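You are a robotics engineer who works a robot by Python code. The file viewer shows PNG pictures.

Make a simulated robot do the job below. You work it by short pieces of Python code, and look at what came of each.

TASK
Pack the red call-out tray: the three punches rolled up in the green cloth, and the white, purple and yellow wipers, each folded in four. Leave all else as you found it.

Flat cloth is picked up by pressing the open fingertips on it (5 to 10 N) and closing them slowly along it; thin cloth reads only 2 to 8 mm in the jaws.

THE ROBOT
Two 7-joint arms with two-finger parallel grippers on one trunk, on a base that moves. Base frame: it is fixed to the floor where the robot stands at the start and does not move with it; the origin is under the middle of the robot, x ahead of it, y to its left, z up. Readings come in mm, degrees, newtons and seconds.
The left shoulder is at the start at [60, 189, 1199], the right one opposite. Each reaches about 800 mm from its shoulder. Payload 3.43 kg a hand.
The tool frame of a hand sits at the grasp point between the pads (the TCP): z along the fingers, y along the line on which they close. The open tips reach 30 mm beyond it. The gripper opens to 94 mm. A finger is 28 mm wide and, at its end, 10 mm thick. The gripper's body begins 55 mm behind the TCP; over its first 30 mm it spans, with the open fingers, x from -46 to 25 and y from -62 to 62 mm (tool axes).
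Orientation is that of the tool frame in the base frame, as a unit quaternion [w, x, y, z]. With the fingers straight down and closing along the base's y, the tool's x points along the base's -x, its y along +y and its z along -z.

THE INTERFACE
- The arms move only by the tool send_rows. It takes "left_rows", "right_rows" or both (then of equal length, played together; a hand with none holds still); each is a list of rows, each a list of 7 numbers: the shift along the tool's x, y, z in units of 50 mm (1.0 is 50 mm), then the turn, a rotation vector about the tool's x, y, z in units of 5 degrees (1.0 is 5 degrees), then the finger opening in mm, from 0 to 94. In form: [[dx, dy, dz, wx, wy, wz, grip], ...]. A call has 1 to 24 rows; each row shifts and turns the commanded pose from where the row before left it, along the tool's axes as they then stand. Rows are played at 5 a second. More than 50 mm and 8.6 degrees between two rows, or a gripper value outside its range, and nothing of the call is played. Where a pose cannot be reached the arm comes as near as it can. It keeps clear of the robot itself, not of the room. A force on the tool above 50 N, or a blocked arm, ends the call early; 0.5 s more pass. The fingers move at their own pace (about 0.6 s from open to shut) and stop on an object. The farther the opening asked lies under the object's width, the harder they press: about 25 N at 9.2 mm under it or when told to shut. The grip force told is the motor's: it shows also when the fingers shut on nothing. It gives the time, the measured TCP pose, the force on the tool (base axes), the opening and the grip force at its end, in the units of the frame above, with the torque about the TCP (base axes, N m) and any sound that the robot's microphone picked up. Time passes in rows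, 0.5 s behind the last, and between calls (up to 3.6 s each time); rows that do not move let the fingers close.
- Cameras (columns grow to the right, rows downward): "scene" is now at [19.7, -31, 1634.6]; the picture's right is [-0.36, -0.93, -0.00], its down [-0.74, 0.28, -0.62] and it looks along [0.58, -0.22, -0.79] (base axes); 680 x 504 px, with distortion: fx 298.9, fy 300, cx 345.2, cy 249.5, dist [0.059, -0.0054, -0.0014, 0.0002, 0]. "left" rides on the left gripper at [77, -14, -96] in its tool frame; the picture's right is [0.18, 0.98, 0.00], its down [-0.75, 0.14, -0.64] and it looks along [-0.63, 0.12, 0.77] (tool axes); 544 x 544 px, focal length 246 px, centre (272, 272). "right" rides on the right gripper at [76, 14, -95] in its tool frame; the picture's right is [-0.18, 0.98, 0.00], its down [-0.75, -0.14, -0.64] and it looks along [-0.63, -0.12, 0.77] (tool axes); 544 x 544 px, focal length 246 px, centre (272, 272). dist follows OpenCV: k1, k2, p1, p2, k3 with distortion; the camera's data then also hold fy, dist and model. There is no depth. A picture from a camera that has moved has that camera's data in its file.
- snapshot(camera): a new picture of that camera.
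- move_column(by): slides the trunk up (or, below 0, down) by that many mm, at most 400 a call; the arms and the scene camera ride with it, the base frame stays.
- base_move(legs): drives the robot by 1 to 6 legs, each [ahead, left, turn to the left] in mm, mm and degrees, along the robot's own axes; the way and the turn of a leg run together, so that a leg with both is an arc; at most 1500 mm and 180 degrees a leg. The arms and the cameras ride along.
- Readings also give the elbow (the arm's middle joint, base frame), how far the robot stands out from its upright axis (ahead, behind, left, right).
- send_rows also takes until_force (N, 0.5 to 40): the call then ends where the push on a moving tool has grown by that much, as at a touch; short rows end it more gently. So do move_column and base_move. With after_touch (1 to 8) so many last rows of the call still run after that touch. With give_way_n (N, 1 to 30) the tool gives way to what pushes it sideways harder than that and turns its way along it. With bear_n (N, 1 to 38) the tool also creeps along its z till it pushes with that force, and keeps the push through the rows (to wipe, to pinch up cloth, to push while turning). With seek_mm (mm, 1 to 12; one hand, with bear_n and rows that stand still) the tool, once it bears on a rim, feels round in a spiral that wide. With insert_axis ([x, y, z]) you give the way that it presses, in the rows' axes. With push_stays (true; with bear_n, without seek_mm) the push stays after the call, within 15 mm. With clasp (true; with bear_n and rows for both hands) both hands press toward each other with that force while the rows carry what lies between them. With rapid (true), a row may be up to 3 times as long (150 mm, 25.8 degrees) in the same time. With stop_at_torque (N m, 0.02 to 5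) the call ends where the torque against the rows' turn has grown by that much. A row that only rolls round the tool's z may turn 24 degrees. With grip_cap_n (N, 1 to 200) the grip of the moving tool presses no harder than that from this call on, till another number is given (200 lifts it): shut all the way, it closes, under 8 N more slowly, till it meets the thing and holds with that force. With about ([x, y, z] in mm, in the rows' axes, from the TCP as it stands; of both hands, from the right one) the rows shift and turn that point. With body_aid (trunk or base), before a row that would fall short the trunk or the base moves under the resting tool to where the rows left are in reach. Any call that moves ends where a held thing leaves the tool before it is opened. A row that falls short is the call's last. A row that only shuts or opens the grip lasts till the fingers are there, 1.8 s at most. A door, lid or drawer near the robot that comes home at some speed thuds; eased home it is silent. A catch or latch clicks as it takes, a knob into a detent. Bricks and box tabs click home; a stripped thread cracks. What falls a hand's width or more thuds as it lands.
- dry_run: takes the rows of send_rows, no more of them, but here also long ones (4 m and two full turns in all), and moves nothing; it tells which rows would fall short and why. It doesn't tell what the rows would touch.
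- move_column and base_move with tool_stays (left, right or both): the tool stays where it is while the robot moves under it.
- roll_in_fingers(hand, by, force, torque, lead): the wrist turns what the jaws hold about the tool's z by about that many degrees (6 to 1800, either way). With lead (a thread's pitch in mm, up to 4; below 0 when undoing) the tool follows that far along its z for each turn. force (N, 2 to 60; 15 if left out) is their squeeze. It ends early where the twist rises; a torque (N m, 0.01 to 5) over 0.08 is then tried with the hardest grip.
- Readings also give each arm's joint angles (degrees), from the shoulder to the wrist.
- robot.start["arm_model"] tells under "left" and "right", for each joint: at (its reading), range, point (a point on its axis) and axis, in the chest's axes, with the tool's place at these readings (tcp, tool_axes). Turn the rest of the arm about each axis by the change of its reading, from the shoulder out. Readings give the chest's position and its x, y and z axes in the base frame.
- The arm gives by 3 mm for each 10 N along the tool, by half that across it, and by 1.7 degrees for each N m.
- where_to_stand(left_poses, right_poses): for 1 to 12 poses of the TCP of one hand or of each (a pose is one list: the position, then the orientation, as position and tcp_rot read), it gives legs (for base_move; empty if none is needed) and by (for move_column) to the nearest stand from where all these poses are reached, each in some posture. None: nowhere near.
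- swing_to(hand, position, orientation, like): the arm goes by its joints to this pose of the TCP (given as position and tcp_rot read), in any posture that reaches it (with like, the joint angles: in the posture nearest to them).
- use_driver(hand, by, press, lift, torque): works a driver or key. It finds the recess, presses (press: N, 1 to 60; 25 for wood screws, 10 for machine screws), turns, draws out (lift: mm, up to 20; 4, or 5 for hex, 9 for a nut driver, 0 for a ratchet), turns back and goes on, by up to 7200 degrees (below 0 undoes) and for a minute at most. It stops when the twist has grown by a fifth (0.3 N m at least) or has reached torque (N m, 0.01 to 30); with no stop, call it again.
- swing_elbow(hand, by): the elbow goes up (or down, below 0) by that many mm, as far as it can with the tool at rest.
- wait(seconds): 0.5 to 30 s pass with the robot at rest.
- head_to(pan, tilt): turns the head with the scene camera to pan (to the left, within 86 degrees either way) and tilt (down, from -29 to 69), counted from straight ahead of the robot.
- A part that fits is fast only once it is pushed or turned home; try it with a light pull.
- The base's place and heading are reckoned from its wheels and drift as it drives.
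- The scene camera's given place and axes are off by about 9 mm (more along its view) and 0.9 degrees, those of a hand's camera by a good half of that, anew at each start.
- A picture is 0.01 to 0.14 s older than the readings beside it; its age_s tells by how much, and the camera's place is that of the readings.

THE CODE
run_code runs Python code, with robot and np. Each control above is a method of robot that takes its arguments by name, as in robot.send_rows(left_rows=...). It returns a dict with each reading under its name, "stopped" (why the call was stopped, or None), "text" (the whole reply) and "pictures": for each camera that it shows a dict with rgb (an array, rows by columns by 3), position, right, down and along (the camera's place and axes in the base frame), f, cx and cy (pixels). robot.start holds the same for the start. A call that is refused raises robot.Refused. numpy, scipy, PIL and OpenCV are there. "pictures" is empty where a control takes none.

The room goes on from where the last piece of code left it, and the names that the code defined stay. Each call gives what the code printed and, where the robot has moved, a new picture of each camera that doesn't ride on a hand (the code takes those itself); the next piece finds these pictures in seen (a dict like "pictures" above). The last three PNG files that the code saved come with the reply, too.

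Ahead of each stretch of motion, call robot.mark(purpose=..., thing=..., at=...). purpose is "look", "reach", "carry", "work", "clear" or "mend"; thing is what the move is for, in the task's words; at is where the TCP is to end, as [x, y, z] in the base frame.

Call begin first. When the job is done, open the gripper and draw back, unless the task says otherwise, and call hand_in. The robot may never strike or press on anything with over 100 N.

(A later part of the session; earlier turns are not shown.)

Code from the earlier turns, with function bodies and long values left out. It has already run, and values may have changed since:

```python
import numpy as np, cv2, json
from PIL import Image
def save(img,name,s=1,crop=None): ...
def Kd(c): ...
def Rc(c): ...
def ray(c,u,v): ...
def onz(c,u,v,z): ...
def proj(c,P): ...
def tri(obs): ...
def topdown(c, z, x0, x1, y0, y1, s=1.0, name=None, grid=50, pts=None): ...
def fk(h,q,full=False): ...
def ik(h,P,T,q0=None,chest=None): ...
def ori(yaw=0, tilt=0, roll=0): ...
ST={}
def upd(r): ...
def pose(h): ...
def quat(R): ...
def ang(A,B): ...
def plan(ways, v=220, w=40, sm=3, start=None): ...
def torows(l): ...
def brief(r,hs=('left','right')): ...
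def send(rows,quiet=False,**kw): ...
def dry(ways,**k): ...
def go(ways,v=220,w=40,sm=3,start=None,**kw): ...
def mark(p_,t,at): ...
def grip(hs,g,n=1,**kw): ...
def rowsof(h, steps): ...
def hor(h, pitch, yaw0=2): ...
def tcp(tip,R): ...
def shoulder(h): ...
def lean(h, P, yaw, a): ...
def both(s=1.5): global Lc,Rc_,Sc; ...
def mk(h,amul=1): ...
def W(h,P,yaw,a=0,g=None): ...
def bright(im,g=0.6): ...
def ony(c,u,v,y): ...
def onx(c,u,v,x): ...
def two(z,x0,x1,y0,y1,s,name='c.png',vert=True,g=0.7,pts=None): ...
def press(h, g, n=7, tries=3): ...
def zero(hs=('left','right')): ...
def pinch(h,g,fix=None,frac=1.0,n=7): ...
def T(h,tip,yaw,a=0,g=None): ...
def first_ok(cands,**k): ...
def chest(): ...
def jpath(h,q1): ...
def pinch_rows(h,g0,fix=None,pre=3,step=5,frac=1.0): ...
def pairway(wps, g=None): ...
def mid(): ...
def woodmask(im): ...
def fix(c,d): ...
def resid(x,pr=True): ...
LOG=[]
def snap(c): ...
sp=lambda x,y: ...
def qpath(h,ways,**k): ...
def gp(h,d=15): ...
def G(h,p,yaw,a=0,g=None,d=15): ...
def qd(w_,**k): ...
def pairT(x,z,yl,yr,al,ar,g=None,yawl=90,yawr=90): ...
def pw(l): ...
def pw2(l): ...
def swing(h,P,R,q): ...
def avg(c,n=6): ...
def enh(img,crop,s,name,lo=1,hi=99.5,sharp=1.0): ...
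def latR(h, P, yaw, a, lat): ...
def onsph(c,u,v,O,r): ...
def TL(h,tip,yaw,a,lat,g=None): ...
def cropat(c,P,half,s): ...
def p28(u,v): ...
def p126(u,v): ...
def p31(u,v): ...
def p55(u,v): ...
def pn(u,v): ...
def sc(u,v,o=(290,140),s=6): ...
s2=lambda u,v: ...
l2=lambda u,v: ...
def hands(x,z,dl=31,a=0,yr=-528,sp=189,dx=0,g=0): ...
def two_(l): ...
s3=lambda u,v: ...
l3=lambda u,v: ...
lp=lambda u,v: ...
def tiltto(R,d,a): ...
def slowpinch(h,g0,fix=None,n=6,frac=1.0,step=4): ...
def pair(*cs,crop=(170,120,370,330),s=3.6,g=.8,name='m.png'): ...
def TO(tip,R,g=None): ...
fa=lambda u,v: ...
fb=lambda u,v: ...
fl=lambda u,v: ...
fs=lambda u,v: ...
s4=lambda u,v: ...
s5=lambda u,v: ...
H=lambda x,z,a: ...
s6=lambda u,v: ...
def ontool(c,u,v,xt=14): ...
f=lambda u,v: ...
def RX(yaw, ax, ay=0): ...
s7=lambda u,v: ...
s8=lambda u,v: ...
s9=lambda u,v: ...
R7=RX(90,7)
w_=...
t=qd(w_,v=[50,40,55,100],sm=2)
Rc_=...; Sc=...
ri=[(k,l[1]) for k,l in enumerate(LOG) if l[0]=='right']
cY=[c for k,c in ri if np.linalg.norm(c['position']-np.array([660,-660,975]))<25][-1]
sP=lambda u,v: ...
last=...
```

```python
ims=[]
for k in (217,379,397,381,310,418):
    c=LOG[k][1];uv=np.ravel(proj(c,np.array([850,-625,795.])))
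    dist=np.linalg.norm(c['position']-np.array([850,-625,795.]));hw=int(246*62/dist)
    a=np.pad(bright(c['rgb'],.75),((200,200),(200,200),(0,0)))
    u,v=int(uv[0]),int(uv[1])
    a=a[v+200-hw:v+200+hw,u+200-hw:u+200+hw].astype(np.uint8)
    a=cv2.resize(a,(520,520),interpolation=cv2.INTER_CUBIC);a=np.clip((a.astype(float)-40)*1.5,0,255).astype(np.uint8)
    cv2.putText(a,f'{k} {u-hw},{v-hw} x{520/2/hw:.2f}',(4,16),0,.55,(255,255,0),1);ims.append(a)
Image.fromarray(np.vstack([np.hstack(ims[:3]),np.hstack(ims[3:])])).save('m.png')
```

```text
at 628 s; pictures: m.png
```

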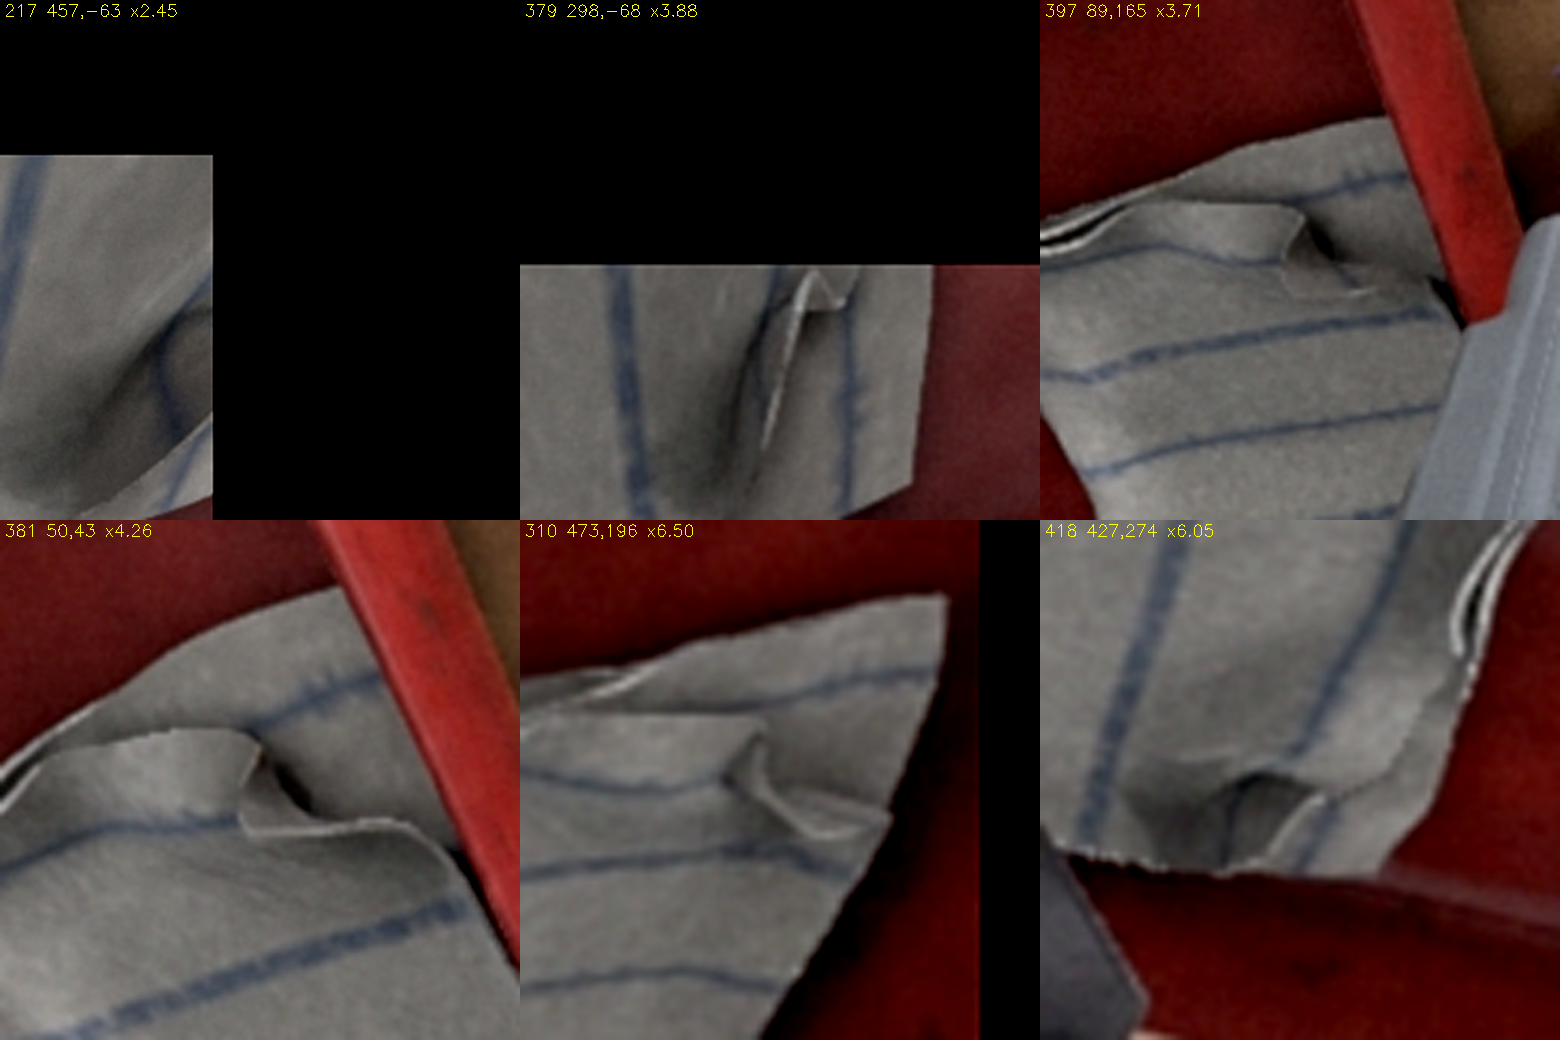

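```python
f397=lambda u,v:(LOG[397][1],89+(u-1040)/3.71,165+v/3.71)
f381=lambda u,v:(LOG[381][1],50+u/4.26,43+(v-520)/4.26)
f310=lambda u,v:(LOG[310][1],473+(u-520)/6.5,196+(v-520)/6.5)
f379=lambda u,v:(LOG[379][1],298+(u-520)/3.88,-68+v/3.88)
print('tip',tri([f397(1297,293),f381(248,835),f310(820,835),f379(803,310)]),tri([f397(1297,293),f310(820,835)]))
print('near bend',tri([f397(1302,215),f381(260,742),f310(760,720)]))
print('bottom corner',onz(*f310(946,597),787).round(),onz(*f379(912,483),787).round(),'side bend',onz(*f310(890,818),795).round())
R9=RX(96,0)
wA={'right':[TO((790,-770,845),R9,56),TO((752,-756,822),R9,62),TO((751,-748,797),R9,62),TO((747,-703,793),R9,62),TO((760,-690,835),R9,50)]}
print(qd(wA,v=[130,110,60,55,100],sm=2))
```

```text
tip (array([ 852.5, -622.4,  806.3]), [0.8, 3.8, 2.9, 5.3]) (array([ 853.7, -623.8,  803.7]), [0.5, 0.5])
near bend (array([ 844. , -625.9,  785.9]), [0.3, 1.2, 1.0])
bottom corner [ 822. -609.  787.] [ 825. -594.  787.] side bend [ 859. -604.  795.]
every row is in reach
at 628 s; pictures: scene
```

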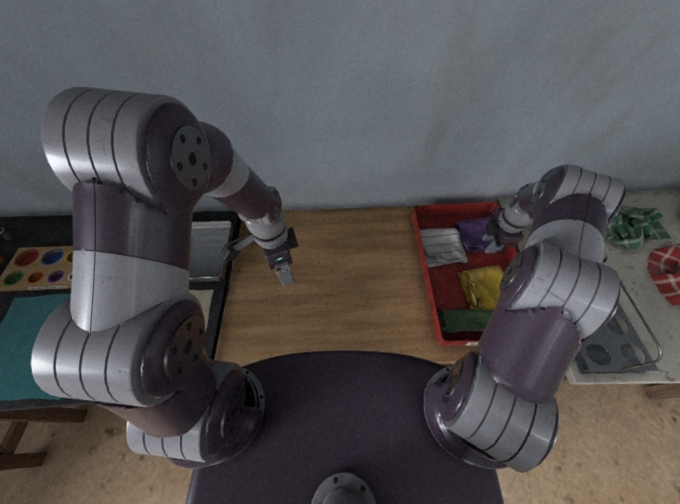

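```python
RW=RX(58,0)
wA={'right':[TO((790,-770,845),R9,56),TO((752,-756,822),R9,62),TO((751,-748,797),R9,62),TO((747,-703,793),R9,62),TO((765,-688,838),RX(92,0),48),TO((876,-640,838),RW,0)]}
t=qd(wA,v=[130,110,60,55,110,140],sm=2);print(t)
if 'short' not in t:
    mark('work','yellow wiper, curled end',wA['right'][3][0])
    o=plan(wA,v=[130,110,60,55,110,140],w=40,sm=2)
    rows=torows(o['right']);k=int(np.argmin([np.linalg.norm(x[0]-wA['right'][4][0]) for x in o['right']]));print(len(rows),k)
    send({'right':rows[:k]})
    a=snap('right')
    mark('reach','white wiper, raised corner',wA['right'][-1][0])
    send({'right':rows[k:]})
    Rc_=avg('right',3);Sc=avg('scene',3)
    save(bright(a['rgb'],.7),'a.png',1.6)
    topdown(dict(Rc_,rgb=bright(Rc_['rgb'],.8)),795,790,930,-700,-560,7,'c.png',grid=25,pts=[gp('right',30)])
    save(bright(Rc_['rgb'],.8),'r.png',2)
```

```text
every row is in reach
19 14
  right [765.1, -689.2, 863.5] F [0.7, 0.0, -0.3] w 48.0 g 0.0 q [24, 45, 32, 86, -1, 18, -115]
  t 632.2 stopped: None chest z 1200.1 ["right joints allow a turn about the tool's z of: [280.0, -50.0]"]
  right [875.8, -640.6, 867.7] F [0.6, 0.0, -1.1] w 0.0 g 19.1 q [13, 59, 21, 66, 0, 34, -72]
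  t 633.8 stopped: None chest z 1200.1 ["right joints allow a turn about the tool's z of: [240.0, -100.0]"]
at 634 s; pictures: scene, a.png, c.png, r.png
```

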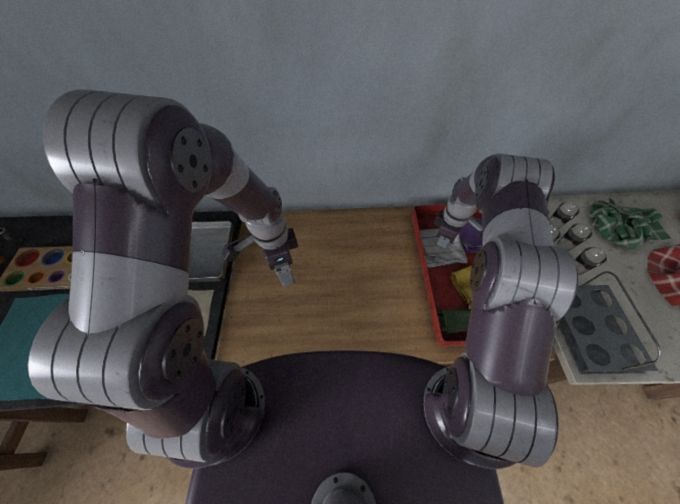

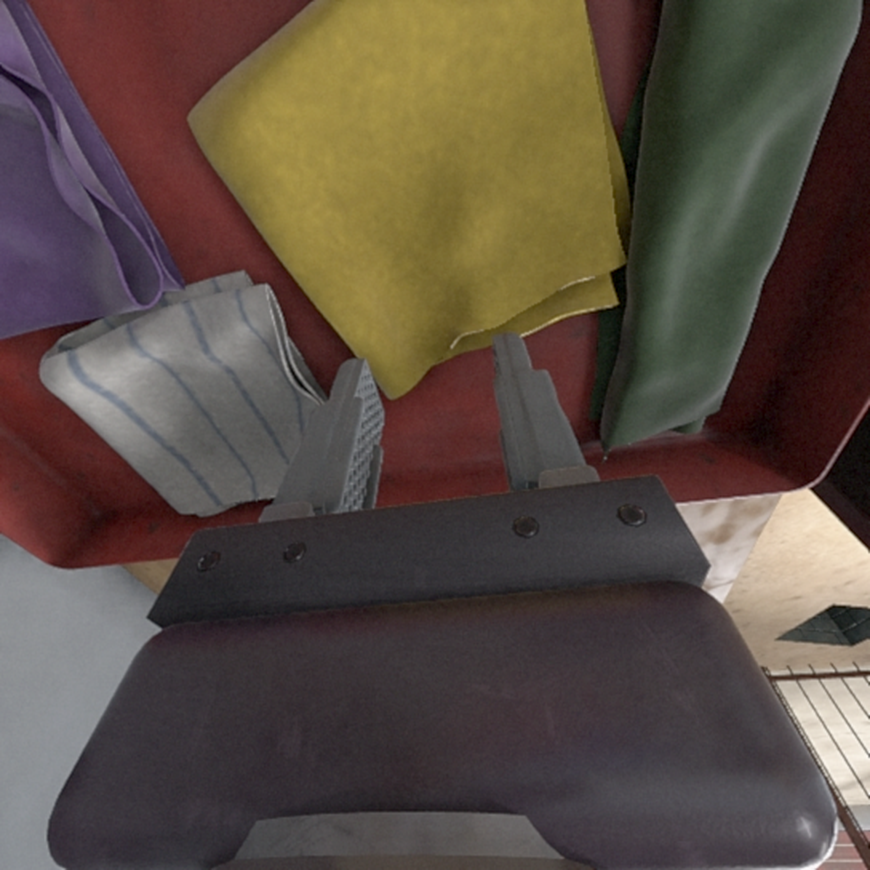

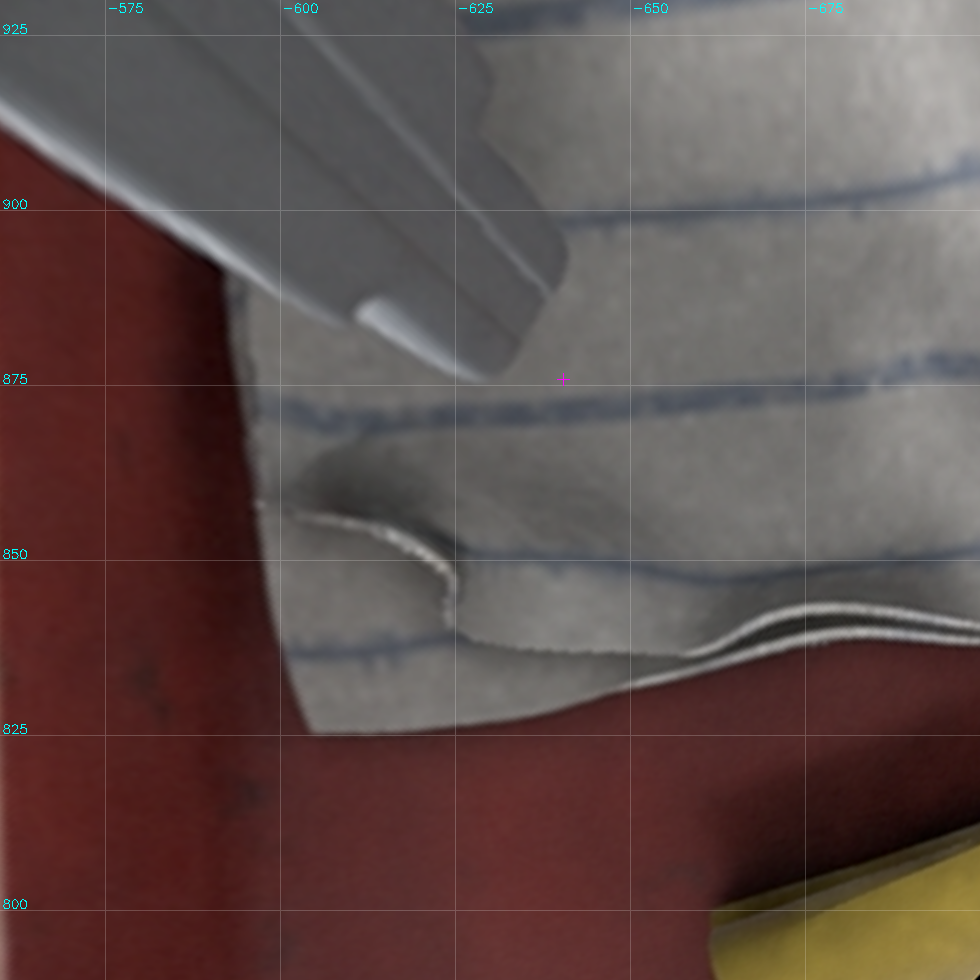

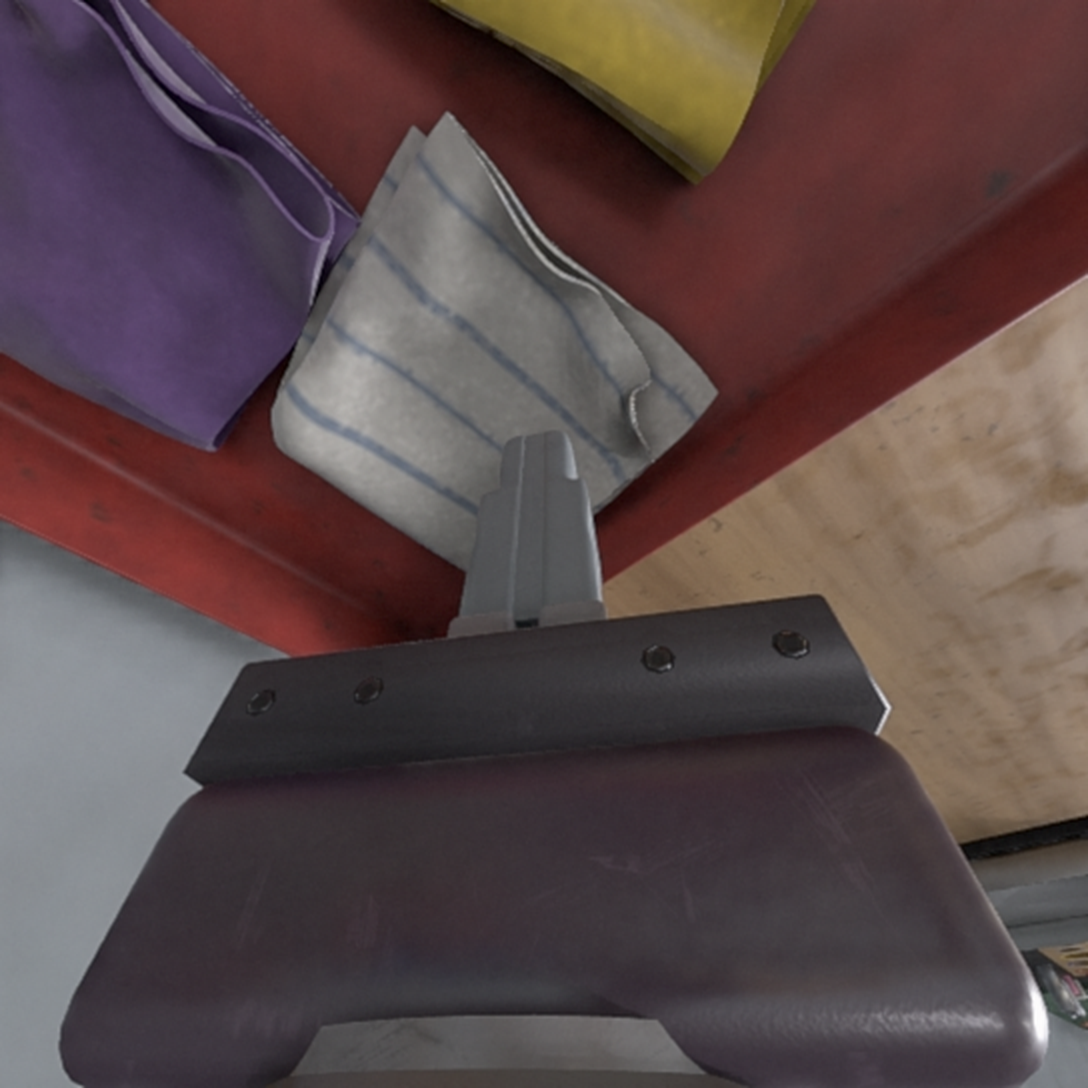

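```python
w_={'right':[TO((872,-633,806),RW,0),TO((852,-622,800),RW,0),TO((838,-613.5,794),RW,0)]}
t=qd(w_,v=[90,45,40],sm=2);print(t)
if 'short' not in t:
    mark('work','white wiper, raised corner',w_['right'][-1][0])
    go(w_,v=[90,45,40],sm=2)
    zero(['right']);press('right',0,4,tries=2)
    a=snap('right')
    mark('clear','white wiper',tcp((825,-625,860),RW))
    go({'right':[TO((838,-614,815),RW,0),TO((828,-624,858),RW,40)]},v=[70,110])
    Rc_=avg('right',3);Sc=avg('scene',3)
    topdown(dict(Rc_,rgb=bright(Rc_['rgb'],.8)),795,790,930,-700,-560,7,'c.png',grid=25,pts=[gp('right',30)])
    save(bright(Rc_['rgb'],.8),'r.png',2)
    save(bright(a['rgb'],.8),'a.png',1.6)
```

```text
every row is in reach
  right [837.3, -612.8, 823.4] F [0.6, 0.0, -1.2] w 0.0 g 19.3 q [11, 58, 27, 71, -1, 24, -68]
  t 635.8 stopped: None chest z 1200.1 ["right joints allow a turn about the tool's z of: [240.0, -100.0]"]
  n 8 err {'right': ([-0.7, 0.7, -0.6], np.float64(0.6))}
  right [837.7, -613.7, 818.7] F [0.6, 0.9, 1.4] w 0.0 g 18.9 q [11, 59, 27, 70, -1, 24, -68]
  t 636.8 stopped: None chest z 1200.2 ["right joints allow a turn about the tool's z of: [240.0, -100.0]"]
  right [827.6, -623.9, 887.7] F [0.7, 0.2, -0.6] w 40.0 g 0.1 q [13, 46, 28, 80, 0, 27, -71]
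  t 638.3 stopped: None chest z 1200.1 ["right joints allow a turn about the tool's z of: [240.0, -100.0]"]
  n 6 err {'right': ([-0.4, 0.1, -0.3], np.float64(0.3))}
at 638 s; pictures: scene, c.png, r.png, a.png
```

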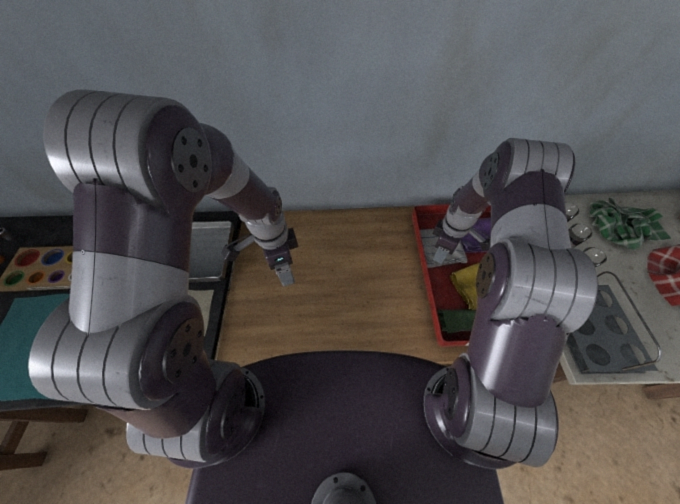

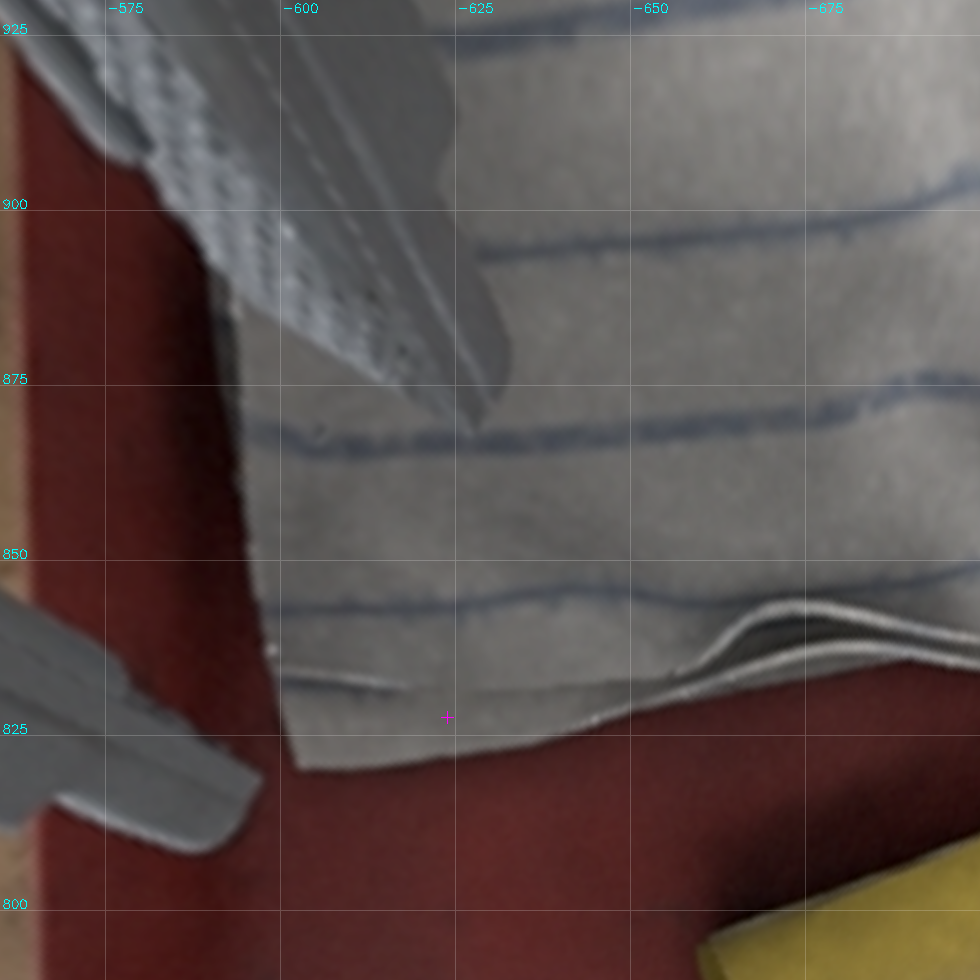

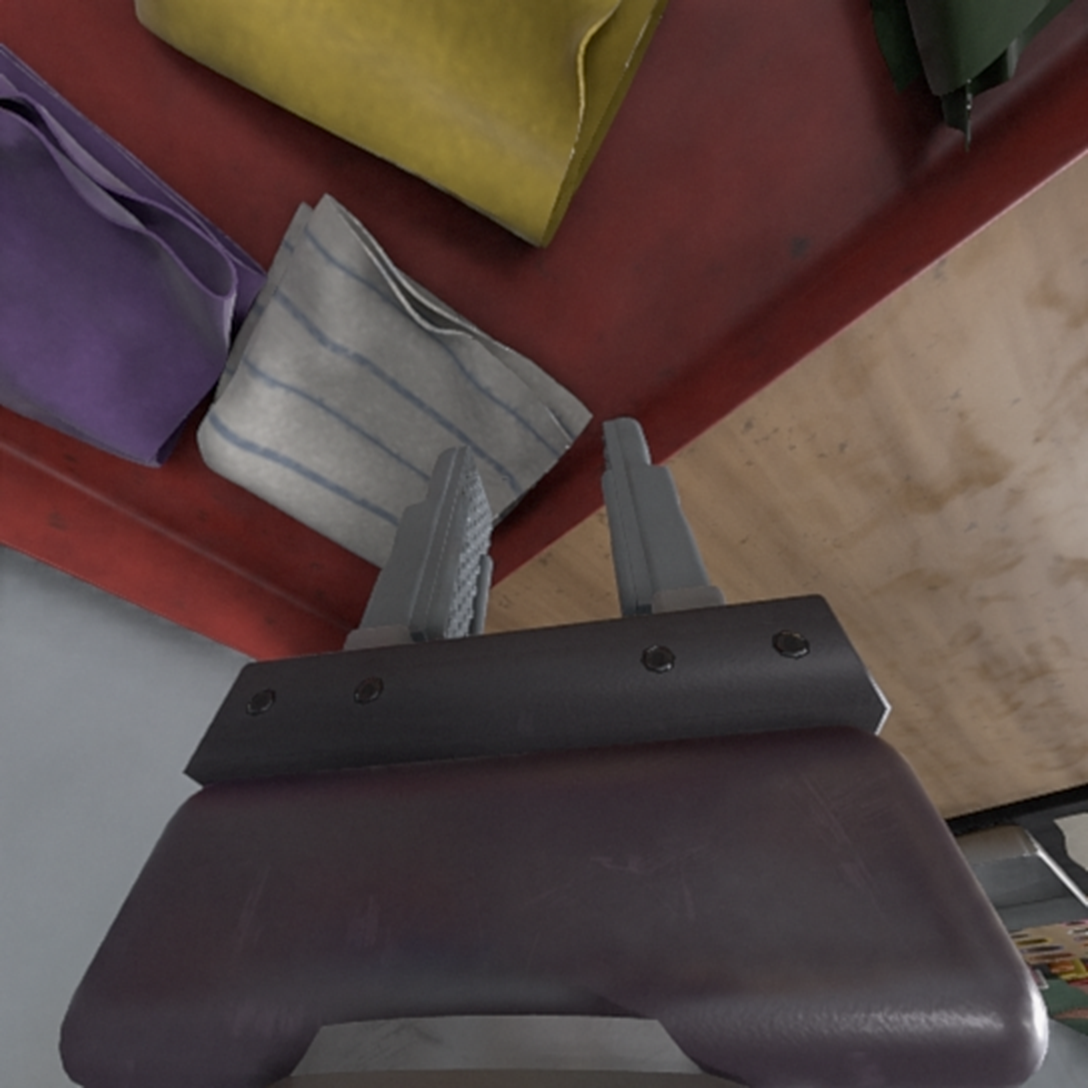

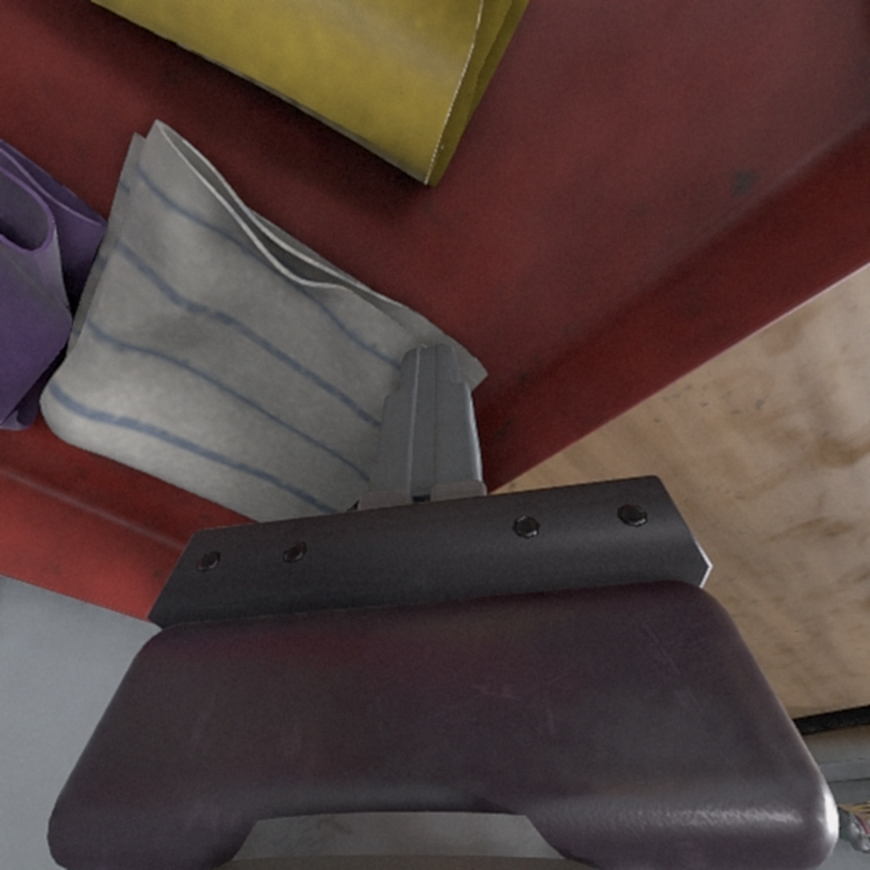

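```python
ri=[(k,l[1]) for k,l in enumerate(LOG) if l[0]=='right']
cH=[c for k,c in ri if abs(c['position'][2]-963)<8 and abs(c['position'][0]-847)<15][-1];print(cH['position'],Rc_['position'])
c457=LOG[457][1]
print('bottom spine corner',tri([(Rc_,266/2,272/2),(cH,361/2,220/2),(c457,543/2,482/2)]))
print('spine end top',tri([(Rc_,230/2,293/2),(cH,328/2,237/2),(c457,520/2,512/2)]))
print('spine fold upper',tri([(Rc_,160/2,462/2),(cH,216/2,446/2),(c457,354/2,530/2)]))
print('white near right corner',tri([(Rc_,327/2,194/2),(cH,448/2,113/2)]))
enh(bright(Rc_['rgb'],.7),(0,10,170,250),5,'a.png');enh(bright(cH['rgb'],.7),(20,0,200,235),5,'b.png')
```

```text
Traceback (most recent call last):
  File "code238", line 2, in <module>
    cH=[c for k,c in ri if abs(c['position'][2]-963)<8 and abs(c['position'][0]-847)<15][-1];print(cH['position'],Rc_['position'])
       ~~~~~~~~~~~~~~~~~~~~~~~~~~~~~~~~~~~~~~~~~~~~~~~~~~~~~~~~~~~~~~~~~~~~~~~~~~~~~~~~~^^^^
IndexError: list index out of range
at 638 s; pictures: none, as the robot has not moved
```

```python
for k,c in ri[-10:]: print(k,c['position'].round())
cH=min([c for k,c in ri[-10:]],key=lambda c:abs(c['position'][2]-963))
c457=LOG[457][1]
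print('bottom spine corner',tri([(Rc_,266/2,272/2),(cH,361/2,220/2),(c457,543/2,482/2)]))
print('spine end top',tri([(Rc_,230/2,293/2),(cH,328/2,237/2),(c457,520/2,512/2)]))
print('spine fold upper',tri([(Rc_,160/2,462/2),(cH,216/2,446/2),(c457,354/2,530/2)]))
enh(bright(Rc_['rgb'],.7),(0,10,170,250),5,'a.png');enh(bright(cH['rgb'],.7),(20,0,200,235),5,'b.png')
```

```text
458 [ 833. -847.  973.]
459 [ 833. -847.  973.]
463 [ 753. -765.  959.]
464 [ 823. -698.  963.]
465 [ 823. -698.  963.]
466 [ 823. -698.  963.]
470 [ 785. -670.  914.]
471 [ 776. -681.  983.]
472 [ 776. -681.  983.]
473 [ 776. -681.  983.]
bottom spine corner (array([ 879.6, -721.1,  776.8]), [0.8, 0.9, 0.2])
spine end top (array([ 884.9, -721.9,  799.1]), [1.9, 0.8, 2.7])
spine fold upper (array([ 977.5, -713.3,  792.4]), [1.2, 1.7, 0.5])
at 638 s; pictures: a.png, b.png
```

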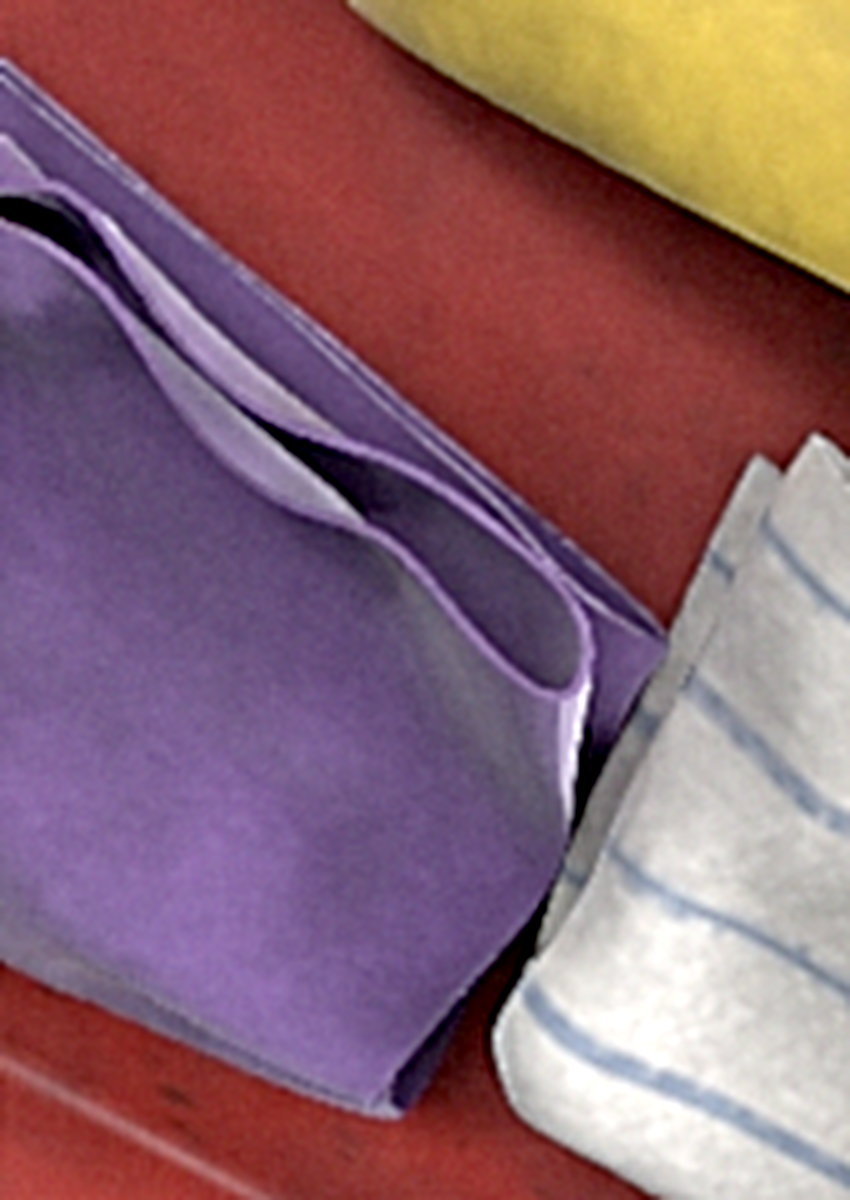

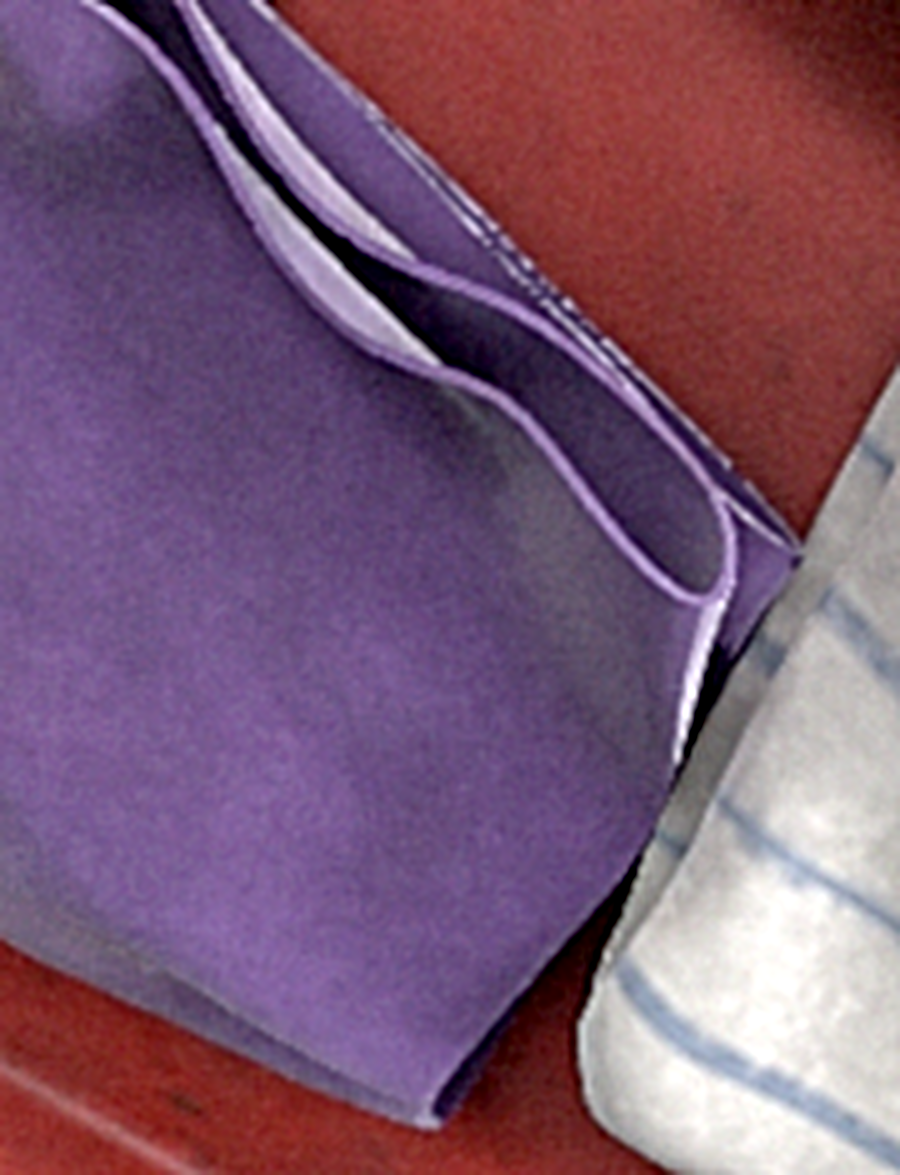

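```python
print(pose('right'), pose('left'))
```

```text
(array([ 827.6, -623.9,  887.7]), array([[-0.52532725, -0.85089848, -0.00174722],
       [-0.85089848,  0.52532926, -0.00097468],
       [ 0.00174722,  0.00097468, -0.999998  ]])) (array([ 720.6, -189.7, 1010.3]), array([[-0.33595859,  0.94187534, -0.0016352 ],
       [ 0.94187534,  0.3359606 ,  0.00115285],
       [ 0.0016352 , -0.00115285, -0.999998  ]]))
at 638 s; pictures: none, as the robot has not moved
```

```python
c=avg('scene',6); r=avg('right',6)
Image.fromarray(c['rgb'].astype(np.uint8)).resize((1360,1008),Image.LANCZOS).save('s.png')
enh(r['rgb'],(0,0,544,544),2,'r.png')
topdown(r,795,580,1060,-900,-540,2.2,'td.png')
print(qd({'right':[T('right',(720,-450,1000),30,0,90)]}))
```

```text
every row is in reach
at 638 s; pictures: scene, s.png, r.png, td.png
```

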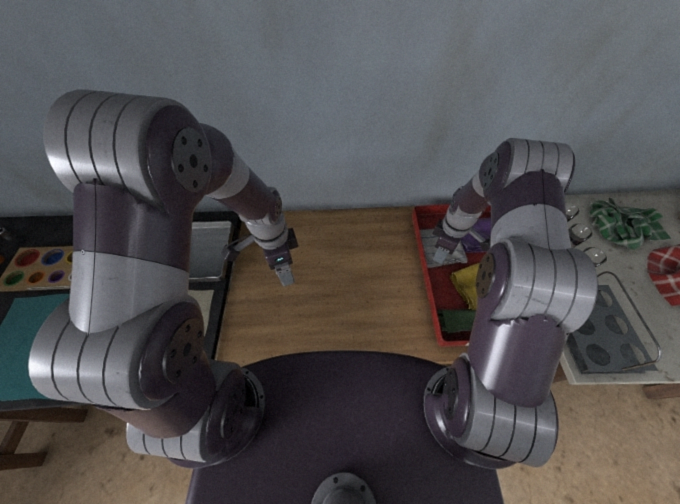

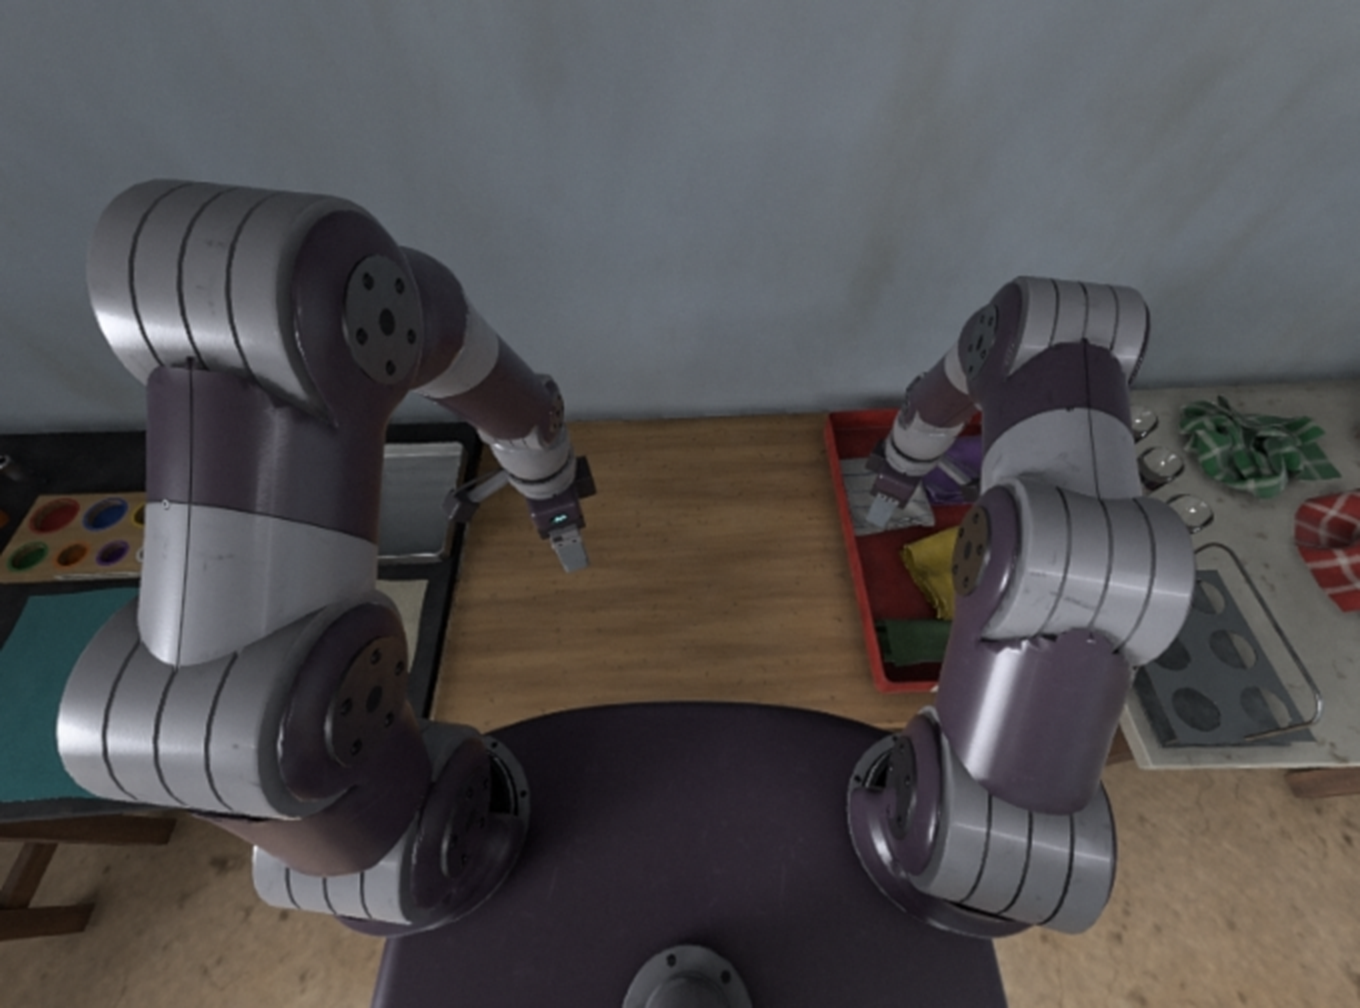

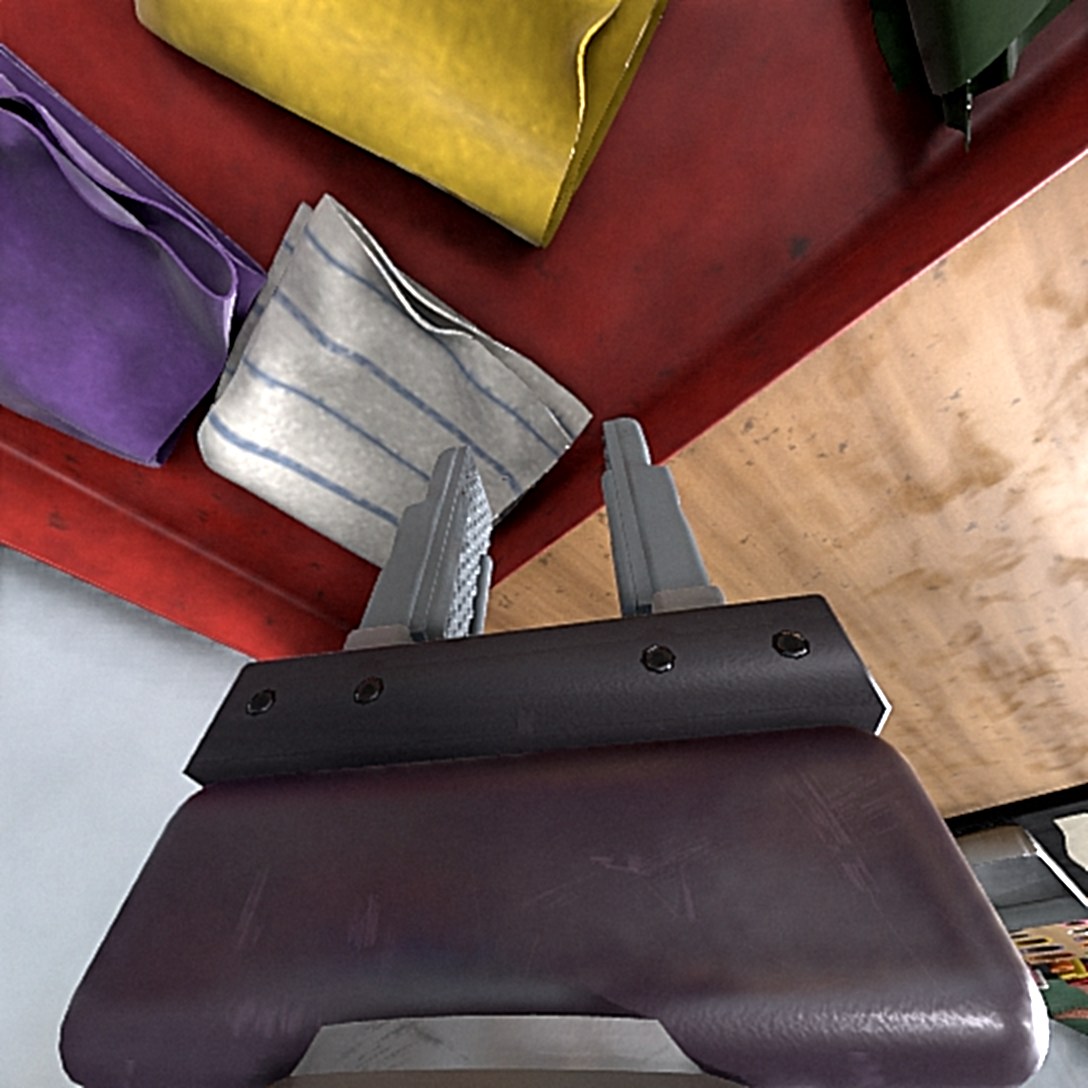

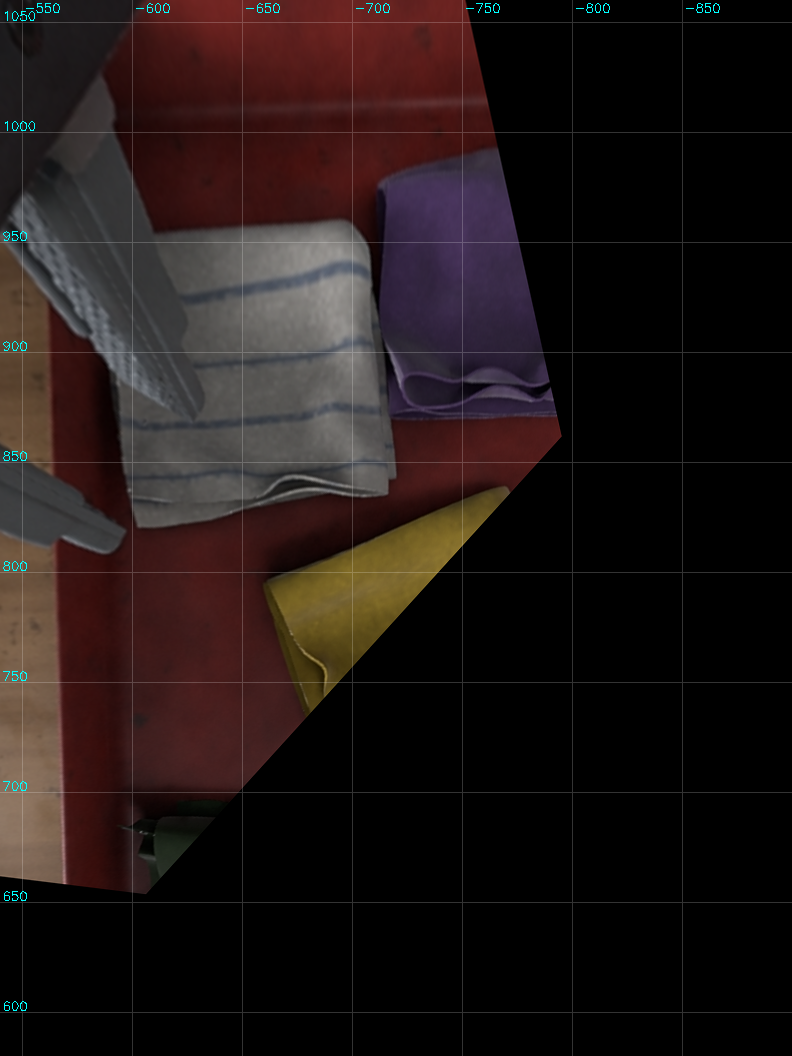

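```python
w_={'right':[T('right',(690,-540,1000),10,0,90)]}
t=qd(w_);print(t)
assert 'short' not in t
mark('clear','red call-out tray',w_['right'][-1][0])
go(w_,v=200)
r=avg('right',6); l=avg('left',4)
enh(r['rgb'],(0,0,544,544),2,'r.png')
topdown(r,795,560,1060,-920,-520,2.2,'td.png')
enh(l['rgb'],(0,0,544,544),2,'l.png')
print(pose('right')[0],ST.get('right_opening'),[k for k in ST])
```

```text
every row is in reach
  right [690.4, -540.1, 1029.5] F [0.0, 0.6, -2.2] w 90.9 g 0.1 q [2, 5, 32, 119, 1, 25, -13]
  t 640.8 stopped: None chest z 1200.0 ["right joints allow a turn about the tool's z of: [180.0, -160.0]"]
  n 9 err {'right': ([0.4, -0.1, -0.5], np.float64(0.5))}
[ 690.4 -540.1 1029.5] None ['stopped', 'time', 'left_position', 'left_tcp_rot', 'left_ft_force', 'left_torque', 'left_gripper_width', 'left_grasp_force', 'left_joint angles', 'left_elbow', 'right_position', 'right_tcp_rot', 'right_ft_force', 'right_torque', 'right_gripper_width', 'right_grasp_force', 'right_joint angles', 'right_elbow', 'trunk travel left (down, up)', 'robot x, y, heading', 'stands out', 'chest position', 'chest axes', 'head pan, tilt', "left joints allow a turn about the tool's z of", 'stopped in row 4 (left hand)', 'left_mean force', 'right_mean force', 'stopped in row 3 (left hand)', "right joints allow a turn about the tool's z of", 'right hand out of reach, approached as far as the arm can', 'stopped in row 4 (right hand)', 'stopped in row 6 (right hand)']
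at 641 s; pictures: scene, r.png, td.png, l.png
```

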